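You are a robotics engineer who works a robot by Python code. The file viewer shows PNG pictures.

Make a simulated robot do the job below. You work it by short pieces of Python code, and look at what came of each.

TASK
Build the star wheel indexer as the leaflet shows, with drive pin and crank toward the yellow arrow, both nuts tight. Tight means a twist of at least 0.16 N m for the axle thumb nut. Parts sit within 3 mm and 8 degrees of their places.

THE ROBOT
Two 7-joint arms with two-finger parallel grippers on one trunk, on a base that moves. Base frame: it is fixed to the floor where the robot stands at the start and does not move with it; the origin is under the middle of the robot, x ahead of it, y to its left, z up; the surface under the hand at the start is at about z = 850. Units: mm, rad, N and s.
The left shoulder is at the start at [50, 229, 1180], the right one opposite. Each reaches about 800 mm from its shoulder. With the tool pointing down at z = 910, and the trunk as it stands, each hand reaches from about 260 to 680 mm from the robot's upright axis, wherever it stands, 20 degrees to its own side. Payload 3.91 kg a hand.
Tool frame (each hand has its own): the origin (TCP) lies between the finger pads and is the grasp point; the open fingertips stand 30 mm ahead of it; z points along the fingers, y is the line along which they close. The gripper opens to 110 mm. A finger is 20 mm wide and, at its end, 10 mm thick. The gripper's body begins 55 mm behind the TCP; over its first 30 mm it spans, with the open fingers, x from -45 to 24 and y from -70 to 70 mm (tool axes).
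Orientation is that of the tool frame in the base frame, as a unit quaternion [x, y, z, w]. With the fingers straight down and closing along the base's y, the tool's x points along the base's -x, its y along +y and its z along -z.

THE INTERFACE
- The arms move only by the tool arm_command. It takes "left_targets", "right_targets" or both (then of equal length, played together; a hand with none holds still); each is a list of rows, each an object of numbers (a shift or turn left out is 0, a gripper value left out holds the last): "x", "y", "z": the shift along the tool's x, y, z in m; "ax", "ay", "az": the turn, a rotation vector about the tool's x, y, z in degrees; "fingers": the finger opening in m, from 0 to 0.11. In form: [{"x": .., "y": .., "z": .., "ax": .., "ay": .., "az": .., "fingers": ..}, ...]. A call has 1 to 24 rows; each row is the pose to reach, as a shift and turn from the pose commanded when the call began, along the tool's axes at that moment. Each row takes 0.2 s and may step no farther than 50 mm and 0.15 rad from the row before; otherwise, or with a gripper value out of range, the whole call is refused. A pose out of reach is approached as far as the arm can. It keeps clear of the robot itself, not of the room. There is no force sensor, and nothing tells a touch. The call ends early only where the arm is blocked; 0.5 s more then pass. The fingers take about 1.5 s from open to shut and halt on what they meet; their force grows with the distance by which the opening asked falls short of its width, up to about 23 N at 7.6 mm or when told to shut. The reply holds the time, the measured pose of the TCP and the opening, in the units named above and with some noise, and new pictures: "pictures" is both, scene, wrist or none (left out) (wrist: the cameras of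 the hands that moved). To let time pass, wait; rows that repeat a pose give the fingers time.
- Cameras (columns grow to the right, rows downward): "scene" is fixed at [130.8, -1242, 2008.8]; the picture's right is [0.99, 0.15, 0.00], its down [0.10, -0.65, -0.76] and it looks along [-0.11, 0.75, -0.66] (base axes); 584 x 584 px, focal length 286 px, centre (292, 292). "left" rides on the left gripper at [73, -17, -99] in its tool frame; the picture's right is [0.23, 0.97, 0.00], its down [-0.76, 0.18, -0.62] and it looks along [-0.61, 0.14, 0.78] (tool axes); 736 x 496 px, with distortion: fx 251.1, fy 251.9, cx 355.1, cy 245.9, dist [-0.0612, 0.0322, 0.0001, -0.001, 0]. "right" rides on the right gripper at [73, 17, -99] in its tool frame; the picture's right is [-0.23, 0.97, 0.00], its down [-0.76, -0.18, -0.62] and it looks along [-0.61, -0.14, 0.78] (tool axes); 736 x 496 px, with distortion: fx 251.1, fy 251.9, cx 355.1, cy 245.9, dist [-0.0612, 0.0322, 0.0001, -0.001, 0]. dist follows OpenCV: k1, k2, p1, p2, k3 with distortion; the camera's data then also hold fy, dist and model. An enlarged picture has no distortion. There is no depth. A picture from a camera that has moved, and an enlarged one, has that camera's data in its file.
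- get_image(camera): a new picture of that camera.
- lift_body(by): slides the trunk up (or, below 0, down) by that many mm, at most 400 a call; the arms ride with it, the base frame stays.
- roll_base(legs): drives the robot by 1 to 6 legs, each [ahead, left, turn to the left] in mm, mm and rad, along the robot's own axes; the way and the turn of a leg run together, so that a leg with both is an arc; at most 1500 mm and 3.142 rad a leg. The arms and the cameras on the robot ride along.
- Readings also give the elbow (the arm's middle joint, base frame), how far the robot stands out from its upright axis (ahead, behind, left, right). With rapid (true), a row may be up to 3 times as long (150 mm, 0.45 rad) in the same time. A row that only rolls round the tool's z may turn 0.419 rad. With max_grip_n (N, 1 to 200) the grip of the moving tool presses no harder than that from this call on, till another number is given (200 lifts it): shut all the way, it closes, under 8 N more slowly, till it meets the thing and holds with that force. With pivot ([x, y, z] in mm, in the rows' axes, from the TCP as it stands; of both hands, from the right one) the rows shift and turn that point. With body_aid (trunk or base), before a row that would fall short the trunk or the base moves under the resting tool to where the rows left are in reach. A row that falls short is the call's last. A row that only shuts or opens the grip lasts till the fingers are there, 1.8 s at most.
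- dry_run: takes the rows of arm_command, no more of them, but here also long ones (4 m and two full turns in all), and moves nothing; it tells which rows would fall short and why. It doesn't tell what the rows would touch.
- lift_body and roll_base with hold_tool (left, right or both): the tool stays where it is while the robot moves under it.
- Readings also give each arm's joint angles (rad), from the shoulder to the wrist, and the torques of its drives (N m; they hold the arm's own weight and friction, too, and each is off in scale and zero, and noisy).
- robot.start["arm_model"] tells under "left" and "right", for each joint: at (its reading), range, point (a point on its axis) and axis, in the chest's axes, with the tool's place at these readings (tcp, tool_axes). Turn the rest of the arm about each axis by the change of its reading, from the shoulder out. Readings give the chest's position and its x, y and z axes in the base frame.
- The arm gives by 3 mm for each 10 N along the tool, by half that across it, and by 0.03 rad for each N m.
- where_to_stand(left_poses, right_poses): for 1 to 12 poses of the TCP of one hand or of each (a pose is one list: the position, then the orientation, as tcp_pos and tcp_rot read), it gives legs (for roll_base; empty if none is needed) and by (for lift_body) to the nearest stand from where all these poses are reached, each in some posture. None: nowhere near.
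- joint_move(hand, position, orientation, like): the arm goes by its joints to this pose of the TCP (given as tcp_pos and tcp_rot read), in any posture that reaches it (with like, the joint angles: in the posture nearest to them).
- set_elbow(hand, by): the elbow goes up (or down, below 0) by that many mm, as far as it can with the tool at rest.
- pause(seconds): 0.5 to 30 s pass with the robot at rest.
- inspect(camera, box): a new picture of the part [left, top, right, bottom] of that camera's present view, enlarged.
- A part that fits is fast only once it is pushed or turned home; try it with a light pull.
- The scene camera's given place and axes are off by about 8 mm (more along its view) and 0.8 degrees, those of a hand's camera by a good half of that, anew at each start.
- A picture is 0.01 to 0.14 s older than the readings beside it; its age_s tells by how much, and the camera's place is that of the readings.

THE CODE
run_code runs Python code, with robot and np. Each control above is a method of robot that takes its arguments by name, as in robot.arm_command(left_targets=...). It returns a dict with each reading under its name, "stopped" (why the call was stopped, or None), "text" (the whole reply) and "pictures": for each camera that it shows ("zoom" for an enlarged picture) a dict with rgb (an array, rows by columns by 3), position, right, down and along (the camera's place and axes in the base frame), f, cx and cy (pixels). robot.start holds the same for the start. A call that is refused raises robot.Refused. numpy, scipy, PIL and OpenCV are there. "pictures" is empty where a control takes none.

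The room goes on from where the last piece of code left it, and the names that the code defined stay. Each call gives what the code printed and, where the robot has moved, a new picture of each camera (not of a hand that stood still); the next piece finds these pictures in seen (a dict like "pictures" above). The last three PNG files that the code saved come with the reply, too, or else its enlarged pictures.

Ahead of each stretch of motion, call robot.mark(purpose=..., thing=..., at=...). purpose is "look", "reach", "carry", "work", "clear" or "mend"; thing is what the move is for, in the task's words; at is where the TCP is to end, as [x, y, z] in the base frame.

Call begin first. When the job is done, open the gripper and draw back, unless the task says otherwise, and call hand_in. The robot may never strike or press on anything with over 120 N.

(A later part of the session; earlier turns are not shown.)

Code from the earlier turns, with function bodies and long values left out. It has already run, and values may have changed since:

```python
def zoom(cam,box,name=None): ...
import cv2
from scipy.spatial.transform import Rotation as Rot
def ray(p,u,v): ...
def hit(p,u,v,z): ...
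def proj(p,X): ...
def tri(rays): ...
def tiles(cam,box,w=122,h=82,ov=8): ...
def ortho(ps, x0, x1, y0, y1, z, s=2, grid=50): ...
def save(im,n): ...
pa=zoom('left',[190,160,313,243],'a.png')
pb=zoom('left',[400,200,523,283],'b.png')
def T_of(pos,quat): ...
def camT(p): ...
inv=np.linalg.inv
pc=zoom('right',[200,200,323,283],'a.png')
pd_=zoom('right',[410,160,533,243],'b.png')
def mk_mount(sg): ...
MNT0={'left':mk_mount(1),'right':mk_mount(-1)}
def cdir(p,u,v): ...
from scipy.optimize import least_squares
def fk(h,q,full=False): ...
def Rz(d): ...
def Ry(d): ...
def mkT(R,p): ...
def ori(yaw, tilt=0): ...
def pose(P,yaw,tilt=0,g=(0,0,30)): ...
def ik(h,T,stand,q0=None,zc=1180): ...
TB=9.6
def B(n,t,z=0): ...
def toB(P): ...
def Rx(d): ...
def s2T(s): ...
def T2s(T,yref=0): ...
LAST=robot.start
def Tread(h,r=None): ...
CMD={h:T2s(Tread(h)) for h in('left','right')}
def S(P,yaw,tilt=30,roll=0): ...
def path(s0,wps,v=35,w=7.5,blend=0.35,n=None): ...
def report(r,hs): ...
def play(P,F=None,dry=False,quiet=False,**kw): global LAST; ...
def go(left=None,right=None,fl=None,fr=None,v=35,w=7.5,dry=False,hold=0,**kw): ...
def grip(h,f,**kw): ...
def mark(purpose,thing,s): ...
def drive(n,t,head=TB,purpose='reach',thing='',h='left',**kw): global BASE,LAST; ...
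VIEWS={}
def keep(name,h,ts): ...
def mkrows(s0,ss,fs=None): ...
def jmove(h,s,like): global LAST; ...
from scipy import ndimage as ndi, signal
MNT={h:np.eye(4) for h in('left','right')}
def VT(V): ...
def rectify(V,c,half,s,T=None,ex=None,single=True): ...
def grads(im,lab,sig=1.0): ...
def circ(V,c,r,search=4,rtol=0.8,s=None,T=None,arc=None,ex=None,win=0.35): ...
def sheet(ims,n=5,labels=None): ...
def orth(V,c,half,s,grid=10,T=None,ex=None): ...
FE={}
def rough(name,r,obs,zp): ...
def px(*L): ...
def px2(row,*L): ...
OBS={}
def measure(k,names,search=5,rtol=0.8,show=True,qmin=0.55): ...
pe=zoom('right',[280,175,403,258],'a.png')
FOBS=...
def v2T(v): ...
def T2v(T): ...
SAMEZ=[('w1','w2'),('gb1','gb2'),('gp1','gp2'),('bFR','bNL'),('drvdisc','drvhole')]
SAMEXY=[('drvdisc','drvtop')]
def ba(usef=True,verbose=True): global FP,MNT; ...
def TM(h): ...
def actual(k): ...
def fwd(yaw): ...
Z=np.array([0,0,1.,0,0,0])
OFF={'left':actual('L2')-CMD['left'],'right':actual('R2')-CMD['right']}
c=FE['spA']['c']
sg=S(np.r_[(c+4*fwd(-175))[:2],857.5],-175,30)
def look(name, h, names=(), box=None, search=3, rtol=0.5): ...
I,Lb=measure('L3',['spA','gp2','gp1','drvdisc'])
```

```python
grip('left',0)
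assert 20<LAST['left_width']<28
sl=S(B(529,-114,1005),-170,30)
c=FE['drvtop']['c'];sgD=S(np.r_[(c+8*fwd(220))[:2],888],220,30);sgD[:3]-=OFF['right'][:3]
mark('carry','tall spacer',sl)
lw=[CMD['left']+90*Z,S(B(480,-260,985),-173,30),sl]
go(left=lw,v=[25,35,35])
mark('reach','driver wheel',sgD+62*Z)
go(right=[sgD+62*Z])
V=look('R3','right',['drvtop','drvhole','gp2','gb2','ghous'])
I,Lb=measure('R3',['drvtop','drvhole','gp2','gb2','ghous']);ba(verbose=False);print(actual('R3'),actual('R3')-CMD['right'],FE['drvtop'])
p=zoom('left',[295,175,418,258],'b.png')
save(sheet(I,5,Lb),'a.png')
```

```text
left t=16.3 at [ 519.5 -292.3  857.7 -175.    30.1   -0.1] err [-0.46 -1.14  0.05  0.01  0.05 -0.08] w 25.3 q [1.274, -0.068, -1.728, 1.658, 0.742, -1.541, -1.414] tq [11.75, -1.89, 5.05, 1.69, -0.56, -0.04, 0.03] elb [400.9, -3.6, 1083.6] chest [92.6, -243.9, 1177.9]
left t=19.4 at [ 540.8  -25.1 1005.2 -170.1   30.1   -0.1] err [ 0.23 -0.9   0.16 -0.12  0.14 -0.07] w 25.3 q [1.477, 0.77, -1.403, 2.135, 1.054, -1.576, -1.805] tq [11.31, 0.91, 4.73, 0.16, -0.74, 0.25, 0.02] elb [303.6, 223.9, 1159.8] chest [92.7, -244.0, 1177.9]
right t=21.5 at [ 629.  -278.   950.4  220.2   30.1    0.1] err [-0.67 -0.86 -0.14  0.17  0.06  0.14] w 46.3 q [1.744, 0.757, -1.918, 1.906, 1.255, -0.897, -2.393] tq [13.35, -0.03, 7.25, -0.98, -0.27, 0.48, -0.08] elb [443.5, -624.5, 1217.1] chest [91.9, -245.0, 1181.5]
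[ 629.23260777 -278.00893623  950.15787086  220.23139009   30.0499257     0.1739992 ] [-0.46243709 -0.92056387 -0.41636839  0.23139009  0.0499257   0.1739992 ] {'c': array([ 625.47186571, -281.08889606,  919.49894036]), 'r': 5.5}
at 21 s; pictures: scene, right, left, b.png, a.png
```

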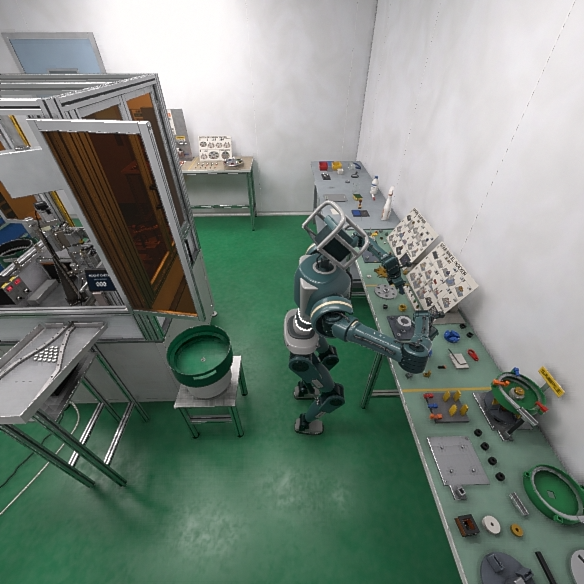

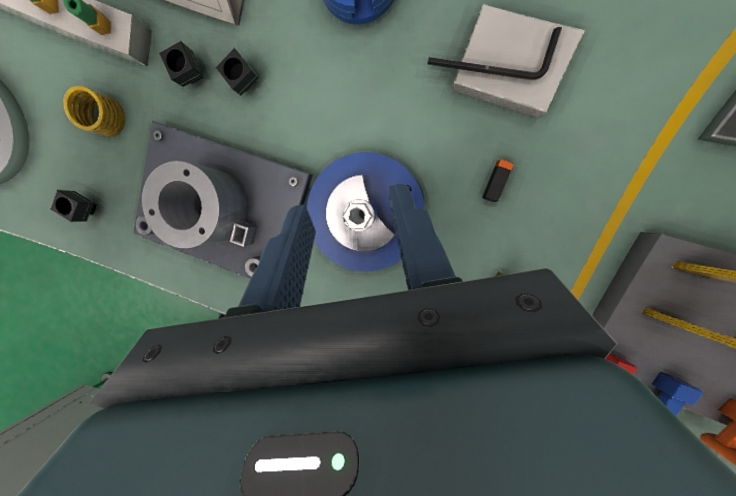

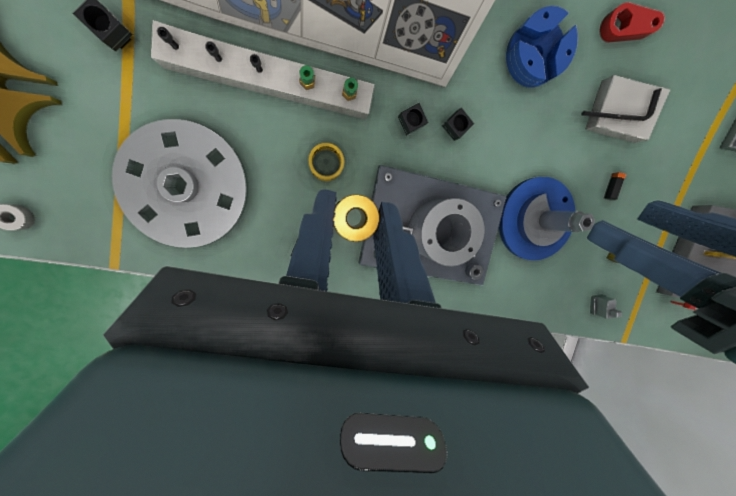

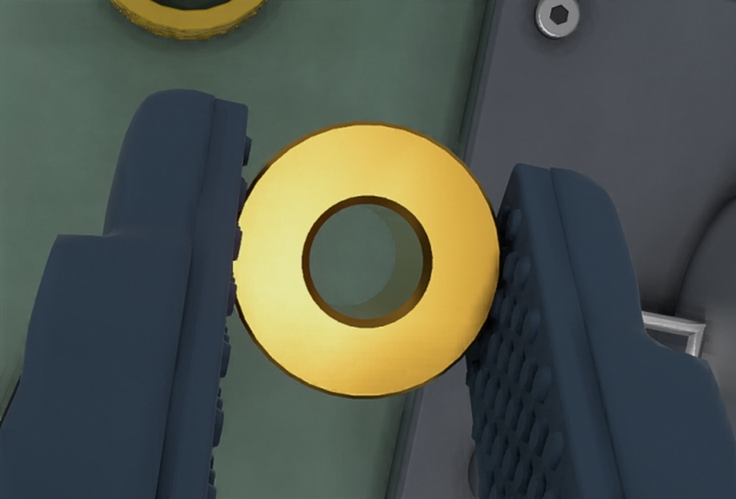

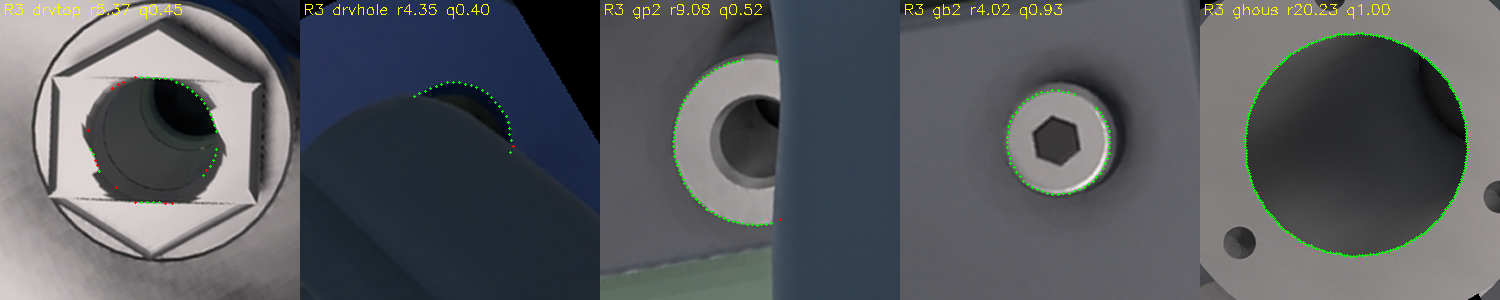

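```python
OFF['right']=actual('R3')-CMD['right']
c=FE['drvtop']['c'];sgD=S(np.r_[(c+8*fwd(220))[:2],888],220,30);sgD[:3]-=OFF['right'][:3]
mark('reach','driver wheel',sgD)
go(right=sgD,v=15,fr=40)
V=look('R4','right',['drvtop','drvdisc','gb2','ghous'])
I,Lb=measure('R4',['gb2','ghous','drvdisc']);ba(verbose=False);print(actual('R4'))
grip('right',0)
assert 18<LAST['right_width']<28
sr=S(B(500,-430,1010),200,30)
mark('carry','driver wheel',sr)
go(right=[CMD['right']+40*Z,sr],v=[15,30])
p=zoom('right',[240,120,480,282],'a.png')
```

```text
right t=23.0 at [ 633.3 -274.3  887.4  220.1   30.1    0.1] err [ 1.27  0.77 -0.98  0.07  0.07  0.11] w 40.4 q [1.609, 0.717, -1.957, 1.84, 1.103, -0.808, -2.335] tq [13.08, -0.15, 7.14, -0.75, -0.35, 0.48, -0.01] elb [453.3, -610.7, 1182.0] chest [91.9, -244.9, 1181.5]
[ 632.64015836 -275.02802734  887.13096795  220.14647669   30.08608585    0.15513088]
right t=23.8 at [ 633.9 -276.5  887.4  220.2   30.1    0.1] err [ 1.86 -1.43 -0.98  0.17  0.06  0.14] w 23.1 q [1.609, 0.719, -1.957, 1.84, 1.103, -0.808, -2.335] tq [13.15, 0.14, 7.17, -0.92, -0.3, 0.44, -0.02] elb [451.6, -609.4, 1185.1] chest [91.8, -245.0, 1181.5]
right t=26.1 at [ 567.5 -341.2 1010.7  200.    29.9    0.1] err [ 2.74 -0.64  0.68 -0.01 -0.14  0.09] w 23.1 q [1.911, 0.946, -1.873, 2.257, 1.22, -1.213, -1.936] tq [12.62, -1.52, 8.53, -2.66, -0.82, 0.34, 0.0] elb [401.7, -670.7, 1240.5] chest [92.1, -246.6, 1180.3]
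at 26 s; pictures: scene, right, a.png
```

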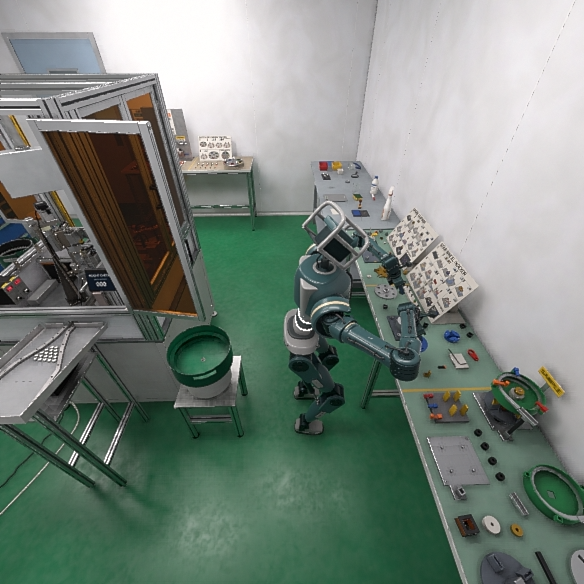

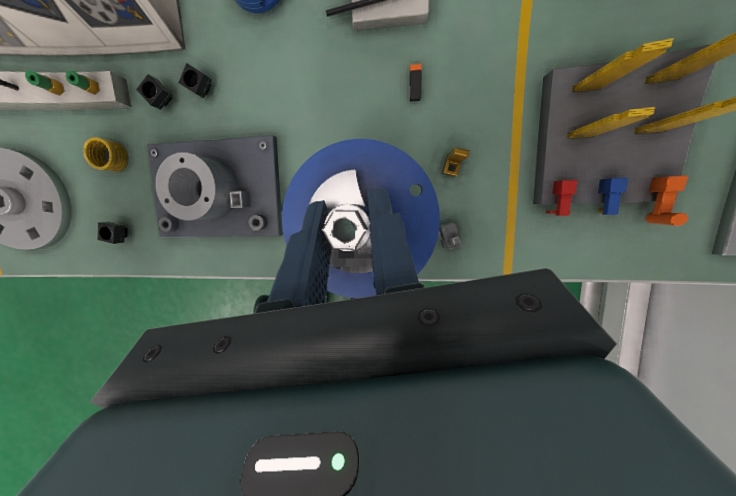

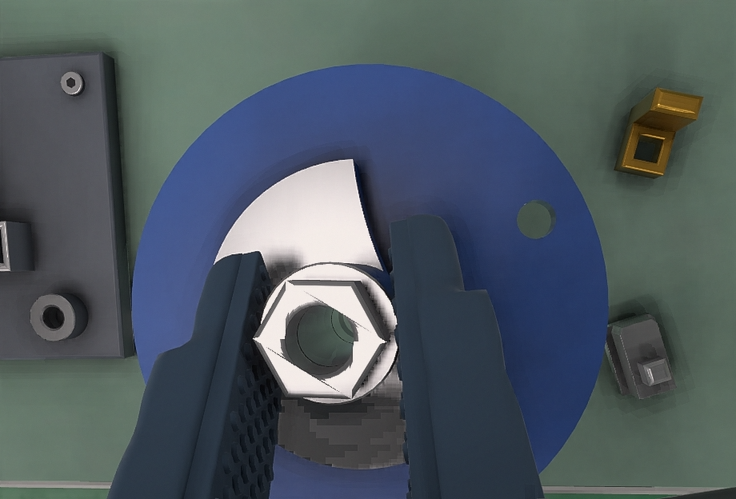

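```python
r=drive(50,390,purpose='carry',thing='tall spacer and driver wheel')
for h in CMD: CMD[h][:3]=0.4*CMD[h][:3]+0.6*(T2s(Tread(h),CMD[h][3])[:3])
keep('L5','left',tiles('left',[60,20,620,280]))
save(orth(VIEWS['L5'],[470,650,860],240,3,50),'a.png')
```

```text
base [-21.6        384.8         10.71431077] [ 42.87509934 383.01347999   0.        ]
left t=32.4 at [ 422.7  617.3 1004.4 -168.6   30.1   -0. ] err [ 0.71  3.96 -0.57 -0.07  0.06 -0.02] w 25.3 q [1.471, 0.77, -1.407, 2.136, 1.049, -1.573, -1.803] tq [11.87, 0.26, 4.87, 0.34, -0.66, 0.16, -0.04] elb [180.1, 862.6, 1161.6] chest [-19.4, 388.1, 1180.5]
right t=32.4 at [ 456.4  303.  1011.2  201.4   29.8    0.2] err [ 2.09  5.31  1.17 -0.07 -0.19  0.22] w 23.1 q [1.913, 0.946, -1.871, 2.257, 1.22, -1.213, -1.936] tq [12.15, -1.31, 8.57, -2.38, -0.9, 0.41, 0.03] elb [302.5, -30.2, 1242.4] chest [-19.4, 388.1, 1180.5]
at 32 s; pictures: scene, right, left, a.png
```

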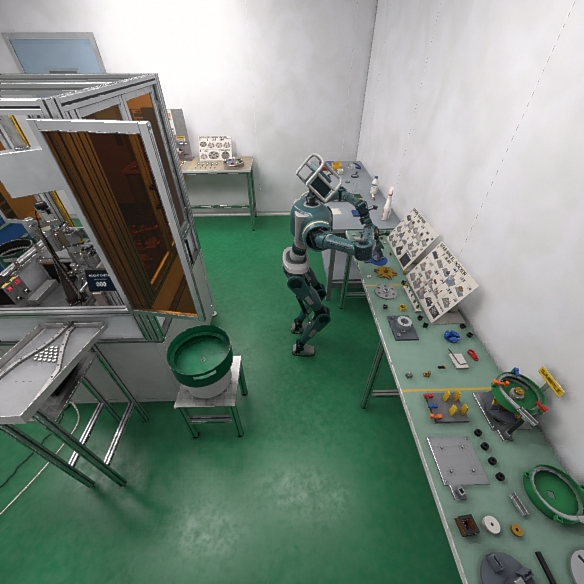

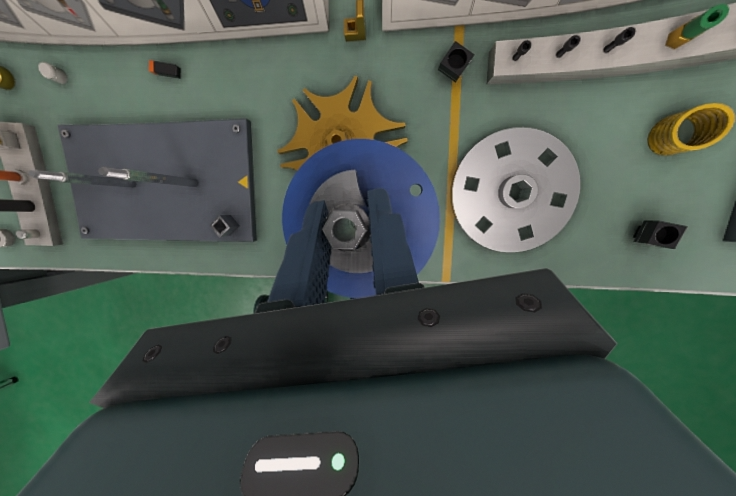

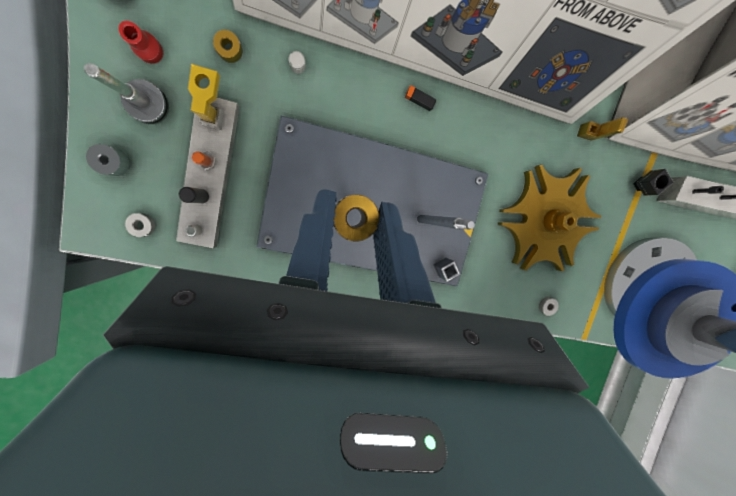

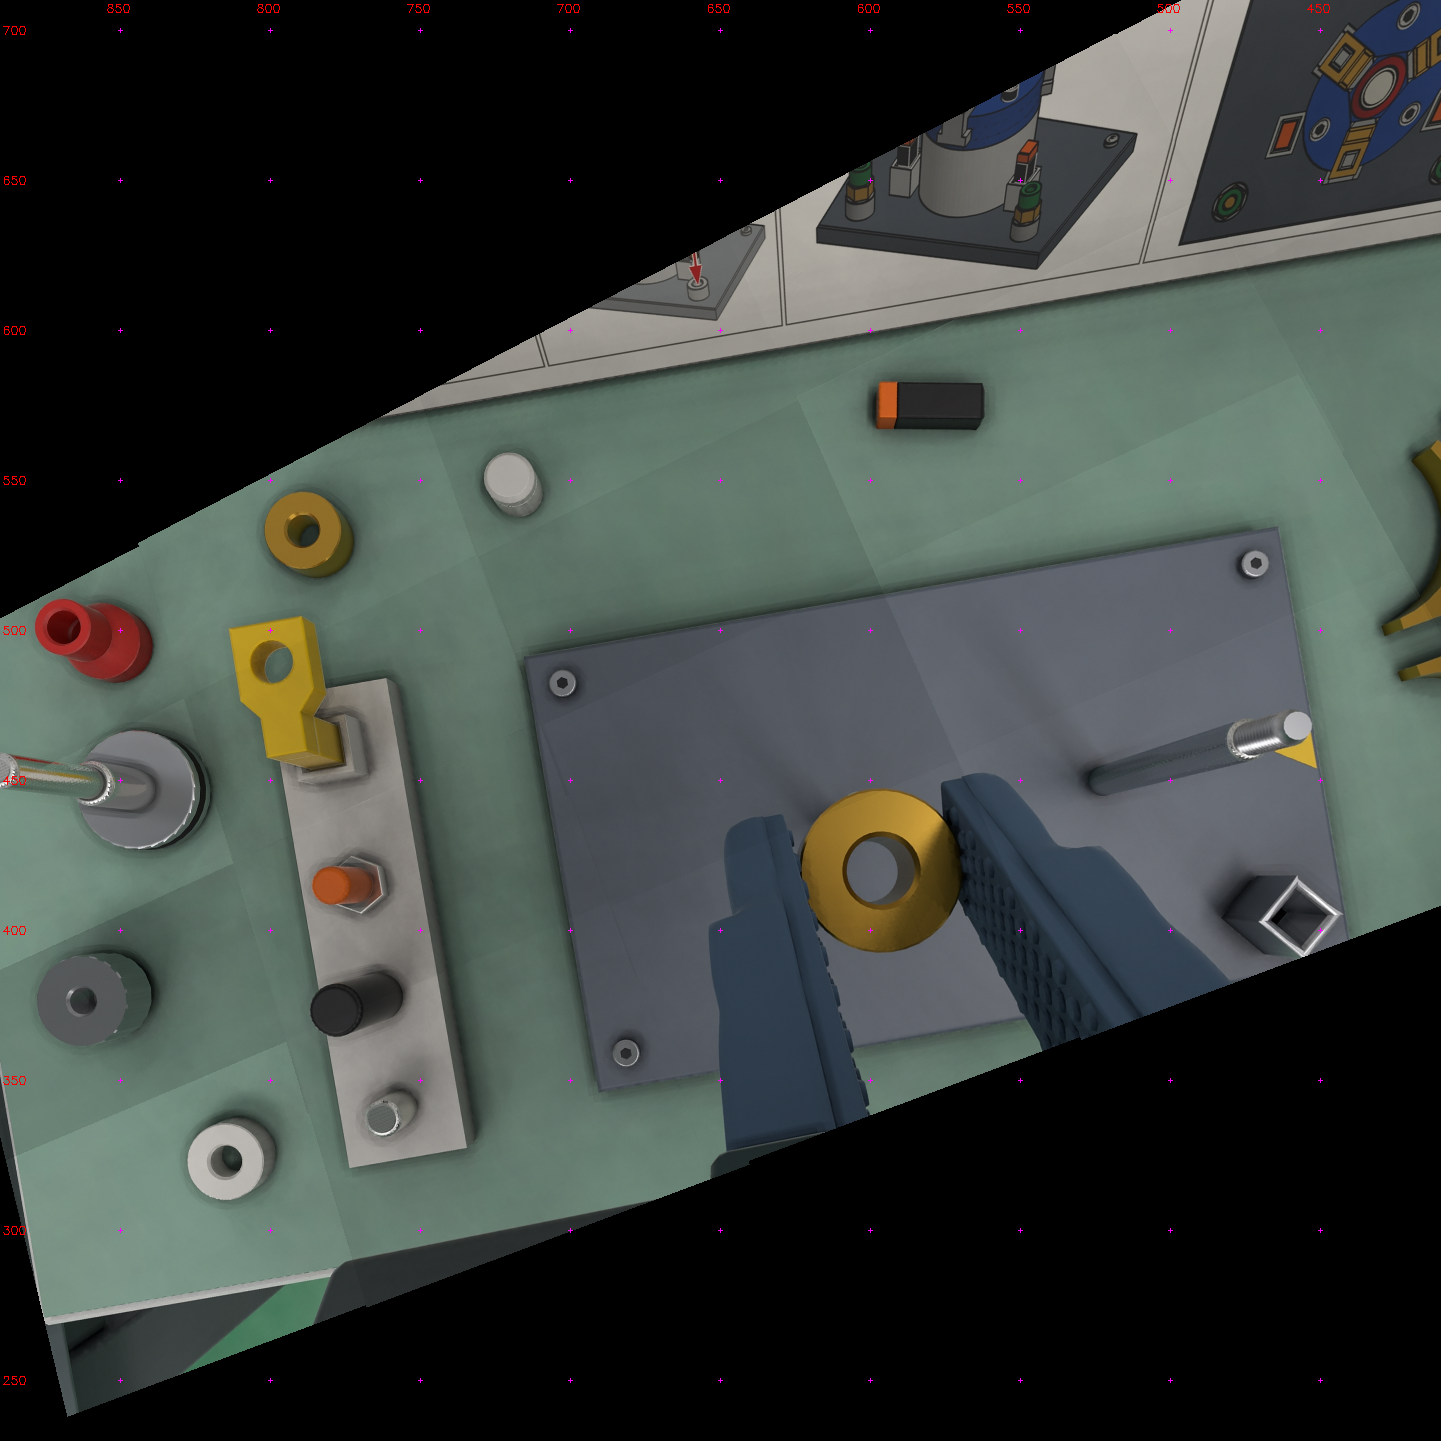

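```python
keep('R5','right',tiles('right',[0,60,300,260])+tiles('right',[420,30,700,260],200,135))
def p5(u,v): return (710-v/3,890-u/3)
def p0(u,v): return (670-(v-761)/2,890-u/2)
def p1(u,v): return (670-(v-761)/2,890-(u-761)/2)
rough('axD',3,{'L5':p5(1297,726),'L0':p0(688,1041)},860)
rough('bFL',4.4,{'L5':p5(562,683),'L1':p1(1142,1126)},860)
rough('spB',12.7,{'L5':p5(302,530),'L1':p1(979,1028)},860)
rough('pin',5,{'L5':p5(381,1118),'L0':p0(255,1407),'L1':p1(1007,1407)},860)
rough('handle',7.5,{'L5':p5(336,1010),'L0':p0(209,1317),'L1':p1(940,1319)},860)
rough('sensor',5.7,{'L5':p5(330,886),'L0':p0(213,1246),'L1':p1(956,1247)},860)
rough('brhole',6.5,{'L5':p5(272,661),'L1':p1(894,1090)},860)
FE['wcap']=dict(c=np.array([548,717,865.]),r=8)
I=[];Lb=[]
for k,N in(('L5',['bFR','bNL','bFL','w2','nut1','red','axD','spB','pin','handle','sensor','brhole']),('R5',['bFR','bNL','bFL','axD','axS','dial']),('L0',['axD','pin','handle','sensor']),('L1',['pin','handle','sensor','brhole','spB']),('R0',['axD'])):
    a,b=measure(k,N,4,0.6);I+=a;Lb+=b
save(cv2.resize(sheet(I,10,Lb),None,fx=.6,fy=.6,interpolation=cv2.INTER_AREA),'a.png')
for n in('pin','handle','sensor','nut1','red'):FE[n]['sg']=2
ba()
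```

```text
axD [451.  521.6 966.3] [1.6 1.6]
bFL [485.5 702.1 858.2] [2.9 2.9]
spB [539.6 793.2 851.3] [2.8 2.8]
pin [343.4 755.8 870.3] [3.9 1.6 2.3]
handle [380.5 761.9 888.5] [3.5 1.3 2.2]
sensor [417.9 768.7 878.4] [3.7 1.5 2.3]
brhole [485.6 783.1 887.5] [2.9 2.9]
left mount [  73.83  -18.99 -100.28] corr [-1.7 -0.2 -1.8  5.8  9.5  1.7] sd [0.2 0.4 0.9 1.1 0.8 0.8]
right mount [ 71.25  20.06 -96.87] corr [ 3.4 -0.5  2.3  3.5 -1.7 -0.1] sd [0.2 0.4 0.9 1.  0.8 0.8]
finger [ 9.63  0.65 29.69] res [0.25 0.38 0.1  0.16 0.06 0.2  0.07 0.26 0.21 0.19 0.15]
{'L0': [-0.2, 0.4, -0.7, 0.3, -0.3, -0.0], 'L1': [-0.1, 0.6, 0.5, -0.4, 0.9, -0.1], 'L2': [1.4, -0.5, -0.2, 0.4, 0.1, 0.6], 'L3': [0.3, -0.3, 0.4, 0.1, -0.1, -0.3], 'L5': [0.8, 0.5, -0.2, 0.1, -0.2, -1.1], 'R0': [-0.3, 0.6, 0.1, 0.2, -0.2, 0.7], 'R1': [0.2, 0.6, 0.0, -0.6, 0.4, 0.3], 'R2': [0.7, 0.4, -0.5, -0.2, 0.1, 0.4], 'R3': [-0.1, 0.1, -0.6, 0.0, -0.4, 0.4], 'R4': [-1.4, 0.8, -0.3, -0.4, -0.5, -0.3], 'R5': [0.3, -0.2, -0.4, -0.0, 0.0, -0.7]}
rms 0.118 [(('L1', 'pin'), 0.86)]
{'axD': [449.7, 522.4, 967.2], 'axS': [434.3, 611.0, 950.2], 'bFL': [482.7, 702.5, 857.7], 'bFR': [521.1, 472.9, 863.2], 'bNL': [359.4, 680.3, 863.1], 'brhole': [481.5, 781.6, 892.0], 'dial': [502.6, 144.1, 858.8], 'drvdisc': [625.6, -281.2, 857.1], 'drvhole': [663.8, -305.2, 857.1], 'drvtop': [625.7, -281.3, 919.1], 'gb1': [595.1, -65.2, 863.8], 'gb2': [620.1, -209.0, 863.7], 'ghous': [560.3, -145.2, 905.1], 'gp1': [508.3, -91.5, 872.7], 'gp2': [529.6, -213.5, 872.7], 'handle': [377.5, 763.1, 889.9], 'n4': [682.2, -119.5, 872.2], 'nut1': [376.7, 858.5, 865.5], 'pin': [340.2, 756.9, 872.2], 'red': [497.5, 859.4, 872.1], 'sensor': [414.8, 769.5, 880.0], 'spA': [516.0, -291.7, 867.7], 'spB': [537.0, 793.7, 850.6], 'startop': [520.8, 346.3, 882.7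], 'w1': [411.6, 283.5, 856.3], 'w2': [321.2, 816.7, 856.3]}
at 32 s; pictures: a.png
```

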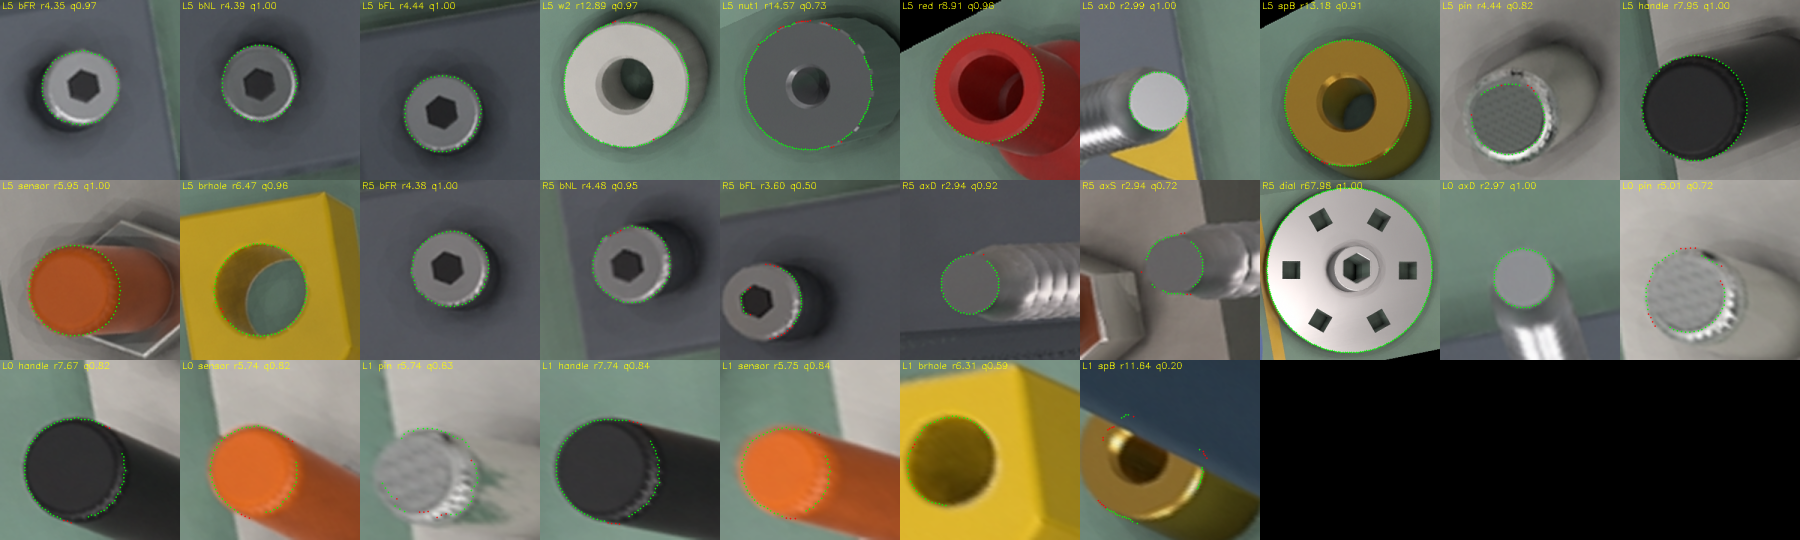

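```python
for k in('L5','L0','L1'):OBS.pop((k,'pin'),None)
SAMEZ.append(('bFR','bFL'));FE['bFL']['c'][2]=863;FE['spB']['c'][2]=860
ba(verbose=False)
for k in('R5','L5'):measure(k,['bFL'],4,0.5)
ba(verbose=False);print(FE['bFL'],FE['spB'])
def toolT(k): return VT(VIEWS[k])@inv(TM(VIEWS[k]['h']))
def W2t(k,P): return (inv(toolT(k))@np.r_[P,1])[:3]
def t2W(k,P): return (toolT(k)@np.r_[P,1])[:3]
HELD={}
def place_s(h,P,yaw,tilt=30,roll=0,g=None):
    # command state that puts the held point at P
    g=HELD[h] if g is None else g
    s=S([0,0,0],yaw,tilt,roll);s[:3]=np.asarray(P,float)-(s2T(s)@np.r_[g,1])[:3];s-=OFF[h];return s
g=W2t('L3',FE['spA']['c']);m=circ(VIEWS['L5'],t2W('L5',g),12.7,3,0.5);print(g,m['r'],m['q']);HELD['left']=W2t('L5',m['c']);print(HELD)
OFF['left']=actual('L5')-CMD['left'];OFF['right']=actual('R5')-CMD['right'];print(OFF)
ax=FE['axS']['c'];s1=place_s('left',[ax[0],ax[1],ax[2]+19+5],-169)
mark('carry','tall spacer',s1);go(left=s1,v=15)
V=look('L6','left',[dict(c=ax+[0,0,22],r=13),'bFL','bFR','bNL','axD','spB'])
I,Lb=measure('L6',['bFL','bFR','bNL','axD','axS','spB'],2.5,0.4);ba(verbose=False)
m=circ(V,t2W('L6',HELD['left']),12.7,2,0.5);I.append(m['dbg']);Lb.append('held');print(m['c'],m['r'],FE['axS'],actual('L6')-CMD['left'],FE['spB'])
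save(sheet(I,7,Lb),'a.png');save(V['ts'][0]['rgb'],'b.png')
```

```text
{'c': array([481.51875377, 701.34729388, 863.0924002 ]), 'r': 4.4} {'c': array([534.33204985, 790.30881974, 857.20118488]), 'r': 12.7}
[ 1.90725872 -0.53273024 19.19735468] 12.948777734608408 0.5657894736842105
{'left': array([ 1.73308946,  0.05260771, 19.09760859])}
{'left': array([-0.05745874,  2.27133653, -0.64924491, -0.17720316,  0.02194723,  0.07623913]), 'right': array([ 0.34386962,  2.60049366, -0.58349428, -0.08222236, -0.14629425,  0.23368552])}
left t=33.6 at [ 438.3  612.9  964.5 -169.1   29.9   -0. ] err [ 0.05  3.32 -0.03 -0.24 -0.06  0.03] w 25.3 q [1.4, 0.733, -1.463, 2.066, 0.949, -1.497, -1.81] tq [11.7, -0.1, 5.27, 0.45, -0.71, 0.25, 0.03] elb [188.1, 854.3, 1138.5] chest [-19.4, 388.0, 1180.5]
[434.73471705 612.14315768 974.19502672] 12.748817143330875 {'c': array([434.45424586, 611.26857915, 950.15190466]), 'r': 3} [ 0.52680829  3.52807796 -0.64499958 -0.31265485 -0.0103368   0.11166618] {'c': array([533.68209866, 789.37756138, 859.57632375]), 'r': 12.7}
at 34 s; pictures: scene, left, b.png
```

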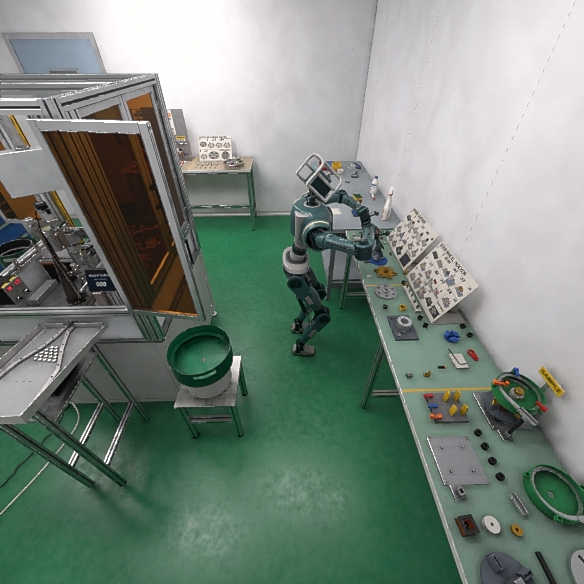

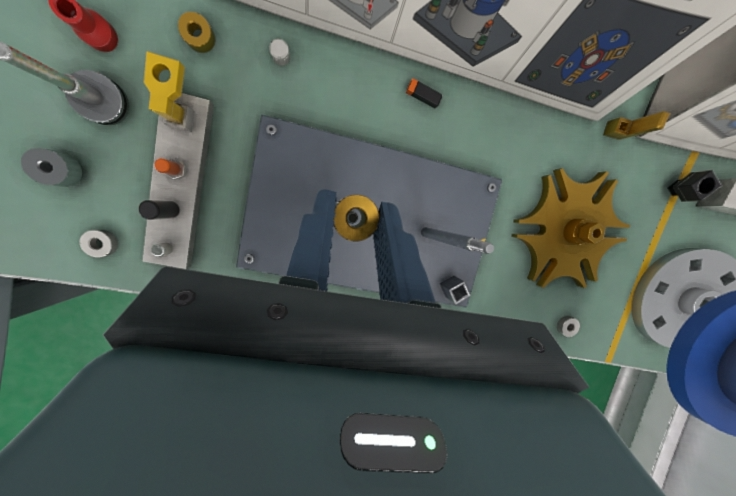

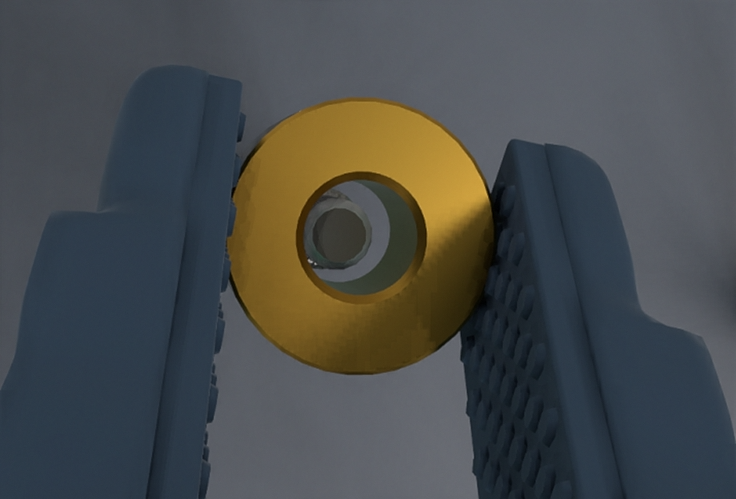

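```python
HELD['left']=W2t('L6',m['c']);OFF['left']=actual('L6')-CMD['left']
ax=FE['axS']['c'];s2=place_s('left',[ax[0],ax[1],859+19+0.8],-169)
mark('carry','tall spacer',s2)
sa=s2.copy();sa[2]=CMD['left'][2]-3;sb=s2.copy();sb[2]=sa[2]-28
go(left=[sa,sb,s2+8*Z,s2],v=[3,7,15,6])
V=look('L7','left',[dict(c=ax*[1,1,0]+[0,0,878],r=16),'bFL','bFR','bNL','axS'])
I,Lb=measure('L7',['bFL','bFR','bNL','axS'],2.5,0.4);ba(verbose=False)
m=circ(V,t2W('L7',HELD['left']),12.7,2,0.5);print(m['c'],m['r'],FE['axS'],actual('L7')-CMD['left'])
p=zoom('right',[0,120,200,255],'a.png');p=zoom('scene',[340,215,400,275],'b.png')
```

```text
left t=36.3 at [ 439.6  610.6  869.1 -168.8   30.    -0.2] err [ 1.62  1.92 -0.03 -0.08 -0.05 -0.09] w 25.3 q [1.229, 0.707, -1.576, 1.99, 0.721, -1.356, -1.752] tq [11.98, -1.13, 5.21, 2.08, -0.65, 0.7, 0.05] elb [181.5, 848.5, 1096.1] chest [-19.6, 388.2, 1180.5]
[434.68176796 610.93042003 879.15511213] 13.000628673286679 {'c': array([434.62414879, 611.3886722 , 950.08908792]), 'r': 3} [ 0.62432472  3.14143634 -0.28711703 -0.19422176  0.01840061 -0.11067954]
at 36 s; pictures: scene, left, a.png, b.png
```

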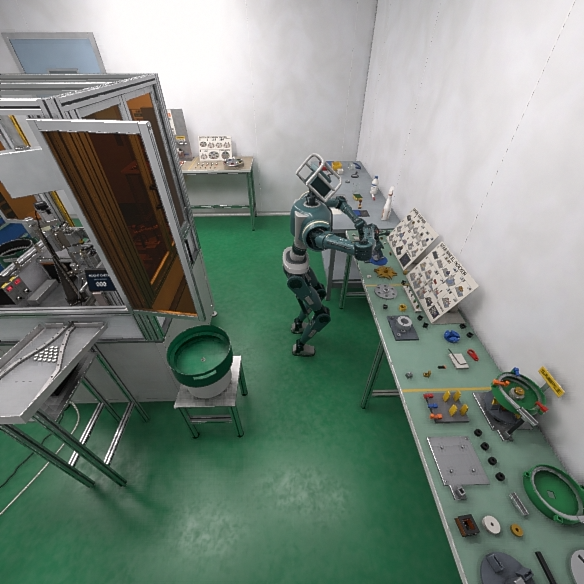

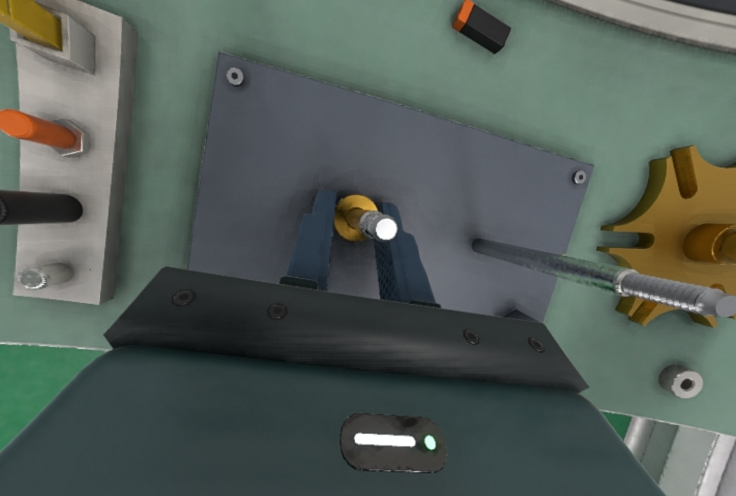

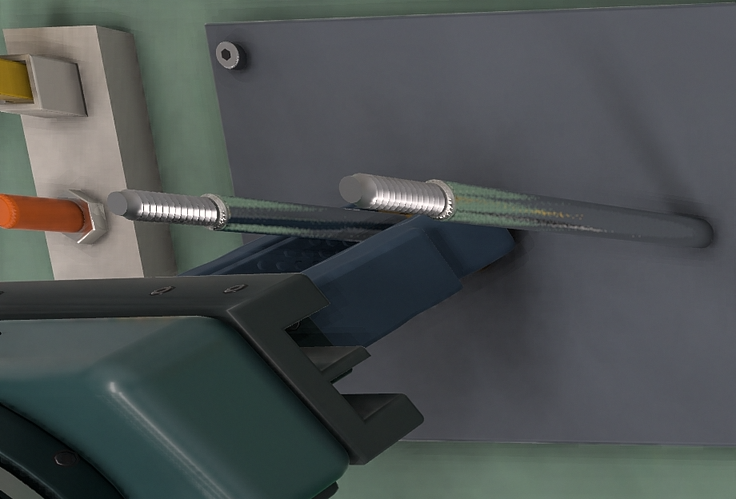

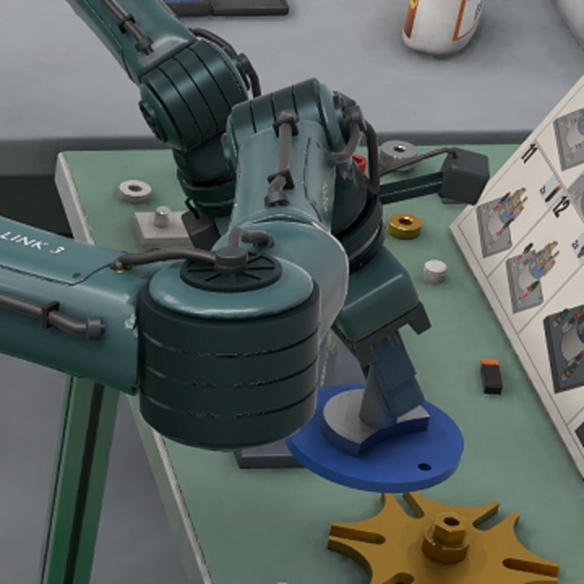

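```python
FE['rod']=dict(c=np.array([446,836,916.]),r=4)
save(np.hstack([orth(VIEWS[k],[480,820,905],100,3,20) for k in('L0','L1','L5')]),'a.png')
p=zoom('right',[0,170,160,330],'b.png')
```

```text
at 36 s; pictures: a.png, b.png
```

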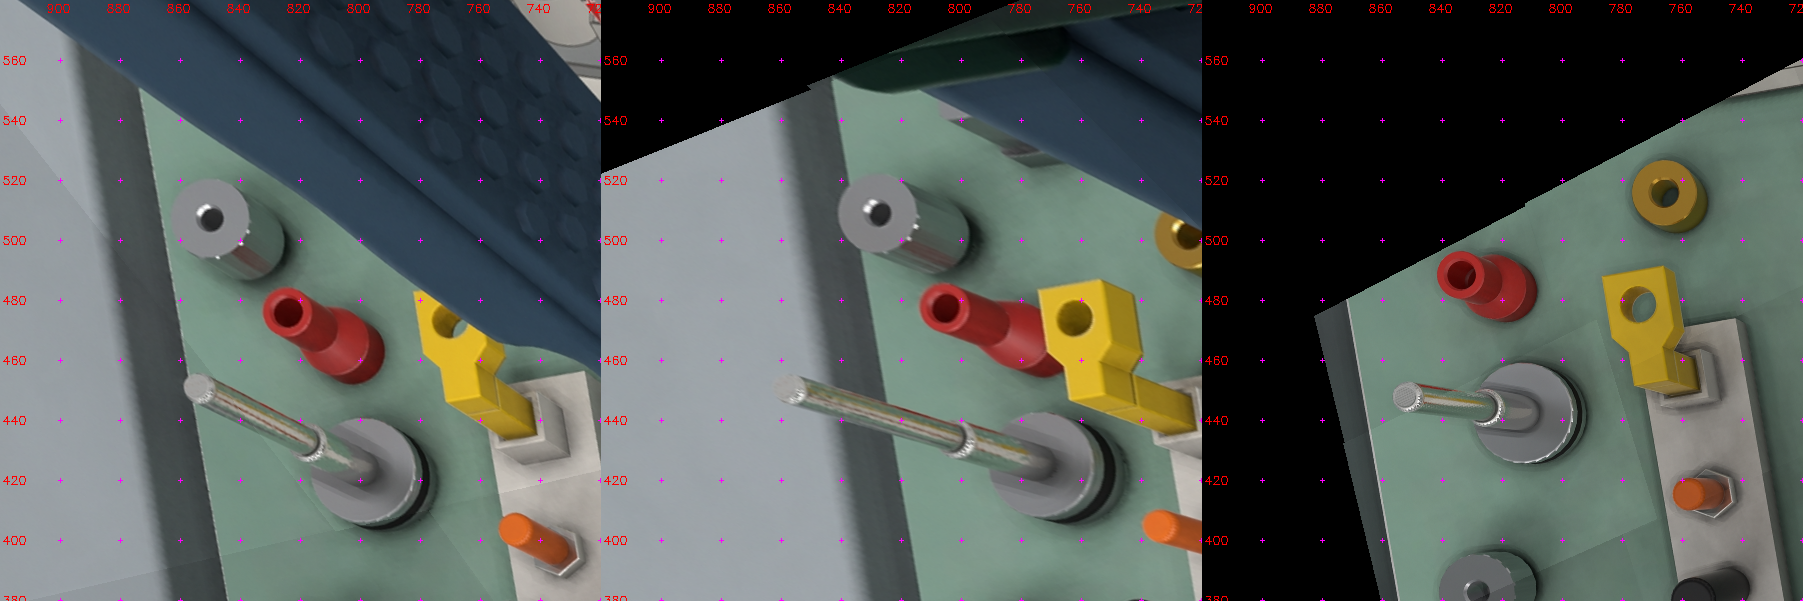

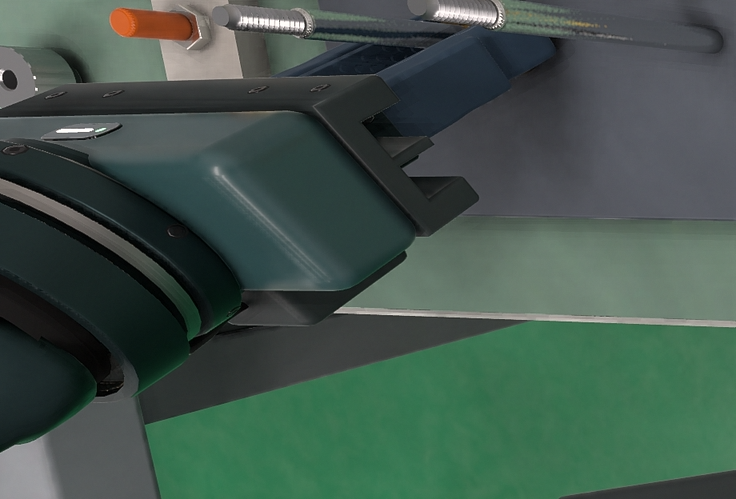

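```python
def p3(*L): return {k:(580-p[1]/3,920-(p[0]-601*i)/3) for i,(k,p) in enumerate(zip(('L0','L1','L5'),L)) if p}
rough('rod',4,p3((197,387),(790,388),(1406,397)),905)
rough('nut2',14.6,p3((210,218),(877,213),None),905)
rough('brc1',1,p3(None,(1105,280),(1665,267)),905);rough('brc2',1,p3((413,292),(1038,290),(1602,277)),905)
def cyl(c,r,z0,z1):
    th=np.linspace(0,6.283,max(12,int(r*2)),endpoint=False);P=[np.c_[c[0]+r*np.cos(th),c[1]+r*np.sin(th),np.full(len(th),z)] for z in np.linspace(z0,z1,max(2,int((z1-z0)/3)))]
    P+=[np.c_[c[0]+q*np.cos(th),c[1]+q*np.sin(th),np.full(len(th),z1)] for q in np.arange(0,r,4)]
    return np.vstack(P)
def blk(c,a,b,head,z0,z1):
    g=np.stack(np.meshgrid(np.linspace(-a/2,a/2,max(2,int(a/3))),np.linspace(-b/2,b/2,max(2,int(b/3))),np.linspace(z0,z1,max(2,int((z1-z0)/3)))),-1).reshape(-1,3)
    return g@Rz(head).T+[c[0],c[1],0]
def gboxes(h,w):
    Bx={}
    for sg in(1,-1):
        for nm,x,th,z0,z1 in(('tip',10,10.5,20,30),('mid',10.5,13,8,20),('up',12,19,-55,8)):
            Bx[nm+str(sg)]=(np.array([-x,min(sg*w/2,sg*(w/2+th)),z0]),np.array([x,max(sg*w/2,sg*(w/2+th)),z1]))
    sg=-1 if h=='left' else 1
    Bx['rail']=([-24,-70,-72],[24,70,-55]);Bx['body']=([-24,-64,-125],[24,64,-72]);Bx['box']=([-46,-40,-135],[-24,40,-68]);Bx['wrist']=([-48,-48,-240],[48,48,-125]);Bx['cam']=([52,sg*19-30,-145],[112,sg*19+30,-82])
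    return Bx
def clear(h,s,w,OB,top=3):
    Ti=inv(s2T(s));res=[]
    for on,P in OB.items():
        Q=P@Ti[:3,:3].T+Ti[:3,3]
        ds=[]
        for bn,(lo,hi) in gboxes(h,w).items():
            d=np.maximum(np.array(lo)-Q,Q-np.array(hi));ds.append((float((np.linalg.norm(np.maximum(d,0),axis=1)+np.minimum(d.max(1),0)).min()),on,bn))
        res.append(min(ds))
    return [(round(a,1),b,c) for a,b,c in sorted(res)[:top]]
hb=(FE['brc1']['c']+FE['brc2']['c'])/2
OB={'rod':cyl(FE['rod']['c'],5,850,FE['rod']['c'][2]),'red':cyl(FE['red']['c'],13,850,873),'wcap':cyl([546,716],9,850,868),'nut2':cyl(FE['nut2']['c'],15,850,866),'nut1':cyl(FE['nut1']['c'],15,850,866),
'bracket':np.vstack([blk(hb-B(13,0),26,23,TB,882,893),blk(hb-B(30,0),20,14,TB,860,893)]),'handle':cyl(FE['handle']['c'],8,860,891),'sensor':cyl(FE['sensor']['c'],6,860,881),'pin':cyl(FE['pin']['c'],6,860,873),
'axS':cyl(FE['axS']['c'],5,860,950.5),'axD':cyl(FE['axD']['c'],5,860,967.5),'socket':blk([413,468],21,21,45+TB,859,880)}
nn,tt=np.meshgrid(np.arange(0,200,5),np.arange(-210,800,8));OB['leaflet']=np.c_[690+nn.ravel()*0.64,tt.ravel(),851+nn.ravel()*0.77]@Rz(TB).T
c=FE['spB']['c'];print(c)
for tilt in(24,27,30):
  for yaw in(-175,-170,-165,-160,-155,-150):
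    s=S(np.r_[(c+2*fwd(yaw))[:2],856.5],yaw,tilt);s2=S(np.r_[(FE['axD']['c']+2*fwd(yaw))[:2],867],yaw,tilt)
    print(tilt,yaw,clear('left',s,38,OB,2),clear('left',s,25,OB,2),clear('left',s2,25,OB,2))
```

```text
rod [447.3 846.8 911. ] [0.3 0.4 0.3]
nut2 [537.3 896.1 865.3] [0. 0.]
brc1 [495.4 772.8 891.1] [0.3 0.3]
brc2 [491.4 794.5 892.2] [0.2 0.2 0.1]
[533.86912174 789.53607979 859.57485641]
24 -175 [(12.6, 'bracket', 'up1'), (20.8, 'leaflet', 'tip-1')] [(11.4, 'bracket', 'up1'), (21.3, 'leaflet', 'tip-1')] [(5.7, 'axD', 'rail'), (15.4, 'axS', 'rail')]
24 -170 [(13.8, 'bracket', 'up-1'), (20.8, 'rod', 'rail')] [(12.3, 'bracket', 'up-1'), (20.8, 'rod', 'rail')] [(5.7, 'axD', 'rail'), (18.3, 'axS', 'rail')]
24 -165 [(11.4, 'bracket', 'up-1'), (17.6, 'rod', 'rail')] [(11.1, 'bracket', 'up-1'), (17.6, 'rod', 'rail')] [(5.8, 'axD', 'rail'), (21.2, 'socket', 'up1')]
24 -160 [(9.7, 'bracket', 'up-1'), (17.0, 'rod', 'rail')] [(9.7, 'bracket', 'up-1'), (17.0, 'rod', 'rail')] [(5.7, 'axD', 'rail'), (22.4, 'socket', 'up1')]
24 -155 [(8.0, 'bracket', 'up-1'), (16.6, 'leaflet', 'tip1')] [(8.0, 'bracket', 'up-1'), (17.9, 'leaflet', 'tip1')] [(5.7, 'axD', 'rail'), (24.1, 'socket', 'up1')]
24 -150 [(6.0, 'bracket', 'up-1'), (15.2, 'leaflet', 'tip1')] [(6.0, 'bracket', 'up-1'), (16.6, 'leaflet', 'tip1')] [(5.7, 'axD', 'rail'), (26.2, 'socket', 'up1')]
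27 -175 [(10.2, 'bracket', 'up1'), (21.0, 'rod', 'rail')] [(8.8, 'bracket', 'up1'), (21.0, 'rod', 'rail')] [(7.5, 'axD', 'mid-1'), (16.6, 'axS', 'rail')]
27 -170 [(11.4, 'bracket', 'up-1'), (16.2, 'rod', 'rail')] [(9.6, 'bracket', 'up-1'), (16.2, 'rod', 'rail')] [(7.6, 'axD', 'mid-1'), (19.3, 'socket', 'up1')]
27 -165 [(8.9, 'bracket', 'up-1'), (13.3, 'rod', 'rail')] [(8.4, 'bracket', 'up-1'), (13.3, 'rod', 'rail')] [(7.7, 'axD', 'mid1'), (20.1, 'socket', 'up1')]
27 -160 [(7.0, 'bracket', 'up-1'), (13.7, 'rod', 'rail')] [(7.0, 'bracket', 'up-1'), (13.7, 'rod', 'rail')] [(7.6, 'axD', 'mid1'), (21.0, 'socket', 'up1')]
27 -155 [(5.4, 'bracket', 'up-1'), (17.0, 'leaflet', 'tip1')] [(5.4, 'bracket', 'up-1'), (17.4, 'rod', 'rail')] [(7.5, 'axD', 'mid1'), (22.5, 'socket', 'up1')]
27 -150 [(3.5, 'bracket', 'up-1'), (15.6, 'leaflet', 'tip1')] [(3.5, 'bracket', 'up-1'), (17.1, 'leaflet', 'tip1')] [(7.5, 'axD', 'mid-1'), (24.5, 'socket', 'up1')]
30 -175 [(8.0, 'bracket', 'up1'), (16.6, 'rod', 'rail')] [(6.0, 'bracket', 'up1'), (16.6, 'rod', 'rail')] [(7.5, 'axD', 'mid-1'), (17.8, 'socket', 'up1')]
30 -170 [(9.3, 'bracket', 'up-1'), (11.6, 'rod', 'rail')] [(6.8, 'bracket', 'up-1'), (11.6, 'rod', 'rail')] [(7.6, 'axD', 'mid-1'), (18.2, 'socket', 'up1')]
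30 -165 [(6.4, 'bracket', 'up-1'), (9.2, 'rod', 'rail')] [(5.7, 'bracket', 'up-1'), (9.2, 'rod', 'rail')] [(7.7, 'axD', 'mid1'), (18.7, 'socket', 'up1')]
30 -160 [(4.4, 'bracket', 'up-1'), (11.1, 'rod', 'rail')] [(4.4, 'bracket', 'up-1'), (11.1, 'rod', 'rail')] [(7.6, 'axD', 'mid1'), (19.6, 'socket', 'up1')]
30 -155 [(2.8, 'bracket', 'up-1'), (16.4, 'rod', 'rail')] [(2.8, 'bracket', 'up-1'), (16.4, 'rod', 'rail')] [(7.5, 'axD', 'mid1'), (20.9, 'socket', 'up1')]
30 -150 [(0.9, 'bracket', 'up-1'), (16.1, 'leaflet', 'tip1')] [(0.9, 'bracket', 'up-1'), (17.5, 'leaflet', 'tip1')] [(7.5, 'axD', 'mid-1'), (22.7, 'socket', 'up1')]
at 36 s; pictures: none, as the robot has not moved
```

```python
def zfit(ks,c,half,zs,s=4):
    sc=[]
    for z in zs:
        ims=[]
        for k in ks:
            im,lab,g=rectify(VIEWS[k],[c[0],c[1],z],half,s);y=(im[...,0]-im[...,2])/(im.sum(-1)+30);y=ndi.gaussian_filter(y,1);ims.append((y-y.mean())/y.std())
        sc.append(np.mean([(ims[i]*ims[j]).mean() for i in range(len(ks)) for j in range(i)]))
    i=int(np.argmax(sc));return round(zs[i],2),round(sc[i],3)
print('tape',zfit(['L0','L1','R0','R1'],[400,196],14,np.arange(845,854,.25)),zfit(['R1','R2'],[560,-505],16,np.arange(845,854,.25)))
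print('arrow',zfit(['L0','L1','R0','R5'],[462,458],10,np.arange(855,864,.25)))
```

```text
tape (np.float64(848.75), np.float32(0.988)) (np.float64(845.0), np.float32(0.291))
arrow (np.float64(860.75), np.float32(0.997))
at 36 s; pictures: none, as the robot has not moved
```

```python
ZT=848.5;ZP=860.5
OFF['left']=actual('L7')-CMD['left']
def want(h,P,yaw,tilt=30,roll=0): return S(P,yaw,tilt,roll)-OFF[h]
c=FE['spB']['c'];sg=want('left',np.r_[(c+3.5*fwd(-172))[:2],855.3],-172,27)
s0=CMD['left'].copy()
mark('clear','tall spacer',s0+100*Z);grip('left',38)
mark('reach','short spacer',sg+55*Z)
up=s0+98*Z;up[:3]-=12*fwd(-169)
go(left=[s0+20*Z,up,S([(up[0]+sg[0])/2+10,(up[1]+sg[1])/2,965],-171,28),sg+55*Z],v=[15,30,35,30])
V=look('L8','left',['spB','red','brhole','bFL','nut2','sensor'])
I,Lb=measure('L8',['spB','red','brhole','bFL','nut2'],3,0.4);ba(verbose=False);print(FE['spB'],actual('L8')-CMD['left'])
save(sheet(I,5,Lb),'a.png')
```

```text
left t=36.9 at [ 439.9  610.8  869.5 -168.8   30.    -0.2] err [ 1.92  2.12  0.37 -0.08 -0.05 -0.09] w 37.9 q [1.229, 0.703, -1.576, 1.986, 0.719, -1.356, -1.751] tq [11.68, 1.16, 4.69, 1.79, -0.51, 0.16, -0.04] elb [183.9, 848.7, 1096.8] chest [-19.4, 388.0, 1180.5]
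left t=40.0 at [ 537.1  787.7  910.6 -172.    27.     0.3] err [ 0.39  0.78 -0.02 -0.24  0.01  0.15] w 37.9 q [1.339, 0.846, -1.447, 1.452, 1.159, -1.107, -2.517] tq [13.81, 0.84, 5.39, 0.82, -0.37, 0.43, 0.04] elb [159.4, 876.7, 1127.9] chest [-19.9, 387.0, 1179.2]
{'c': array([534.54695582, 790.4605678 , 857.92241286]), 'r': 12.7} [ 1.21114674  0.8690655   0.02176253 -0.27271668 -0.07016211  0.12380047]
at 40 s; pictures: scene, left, a.png
```

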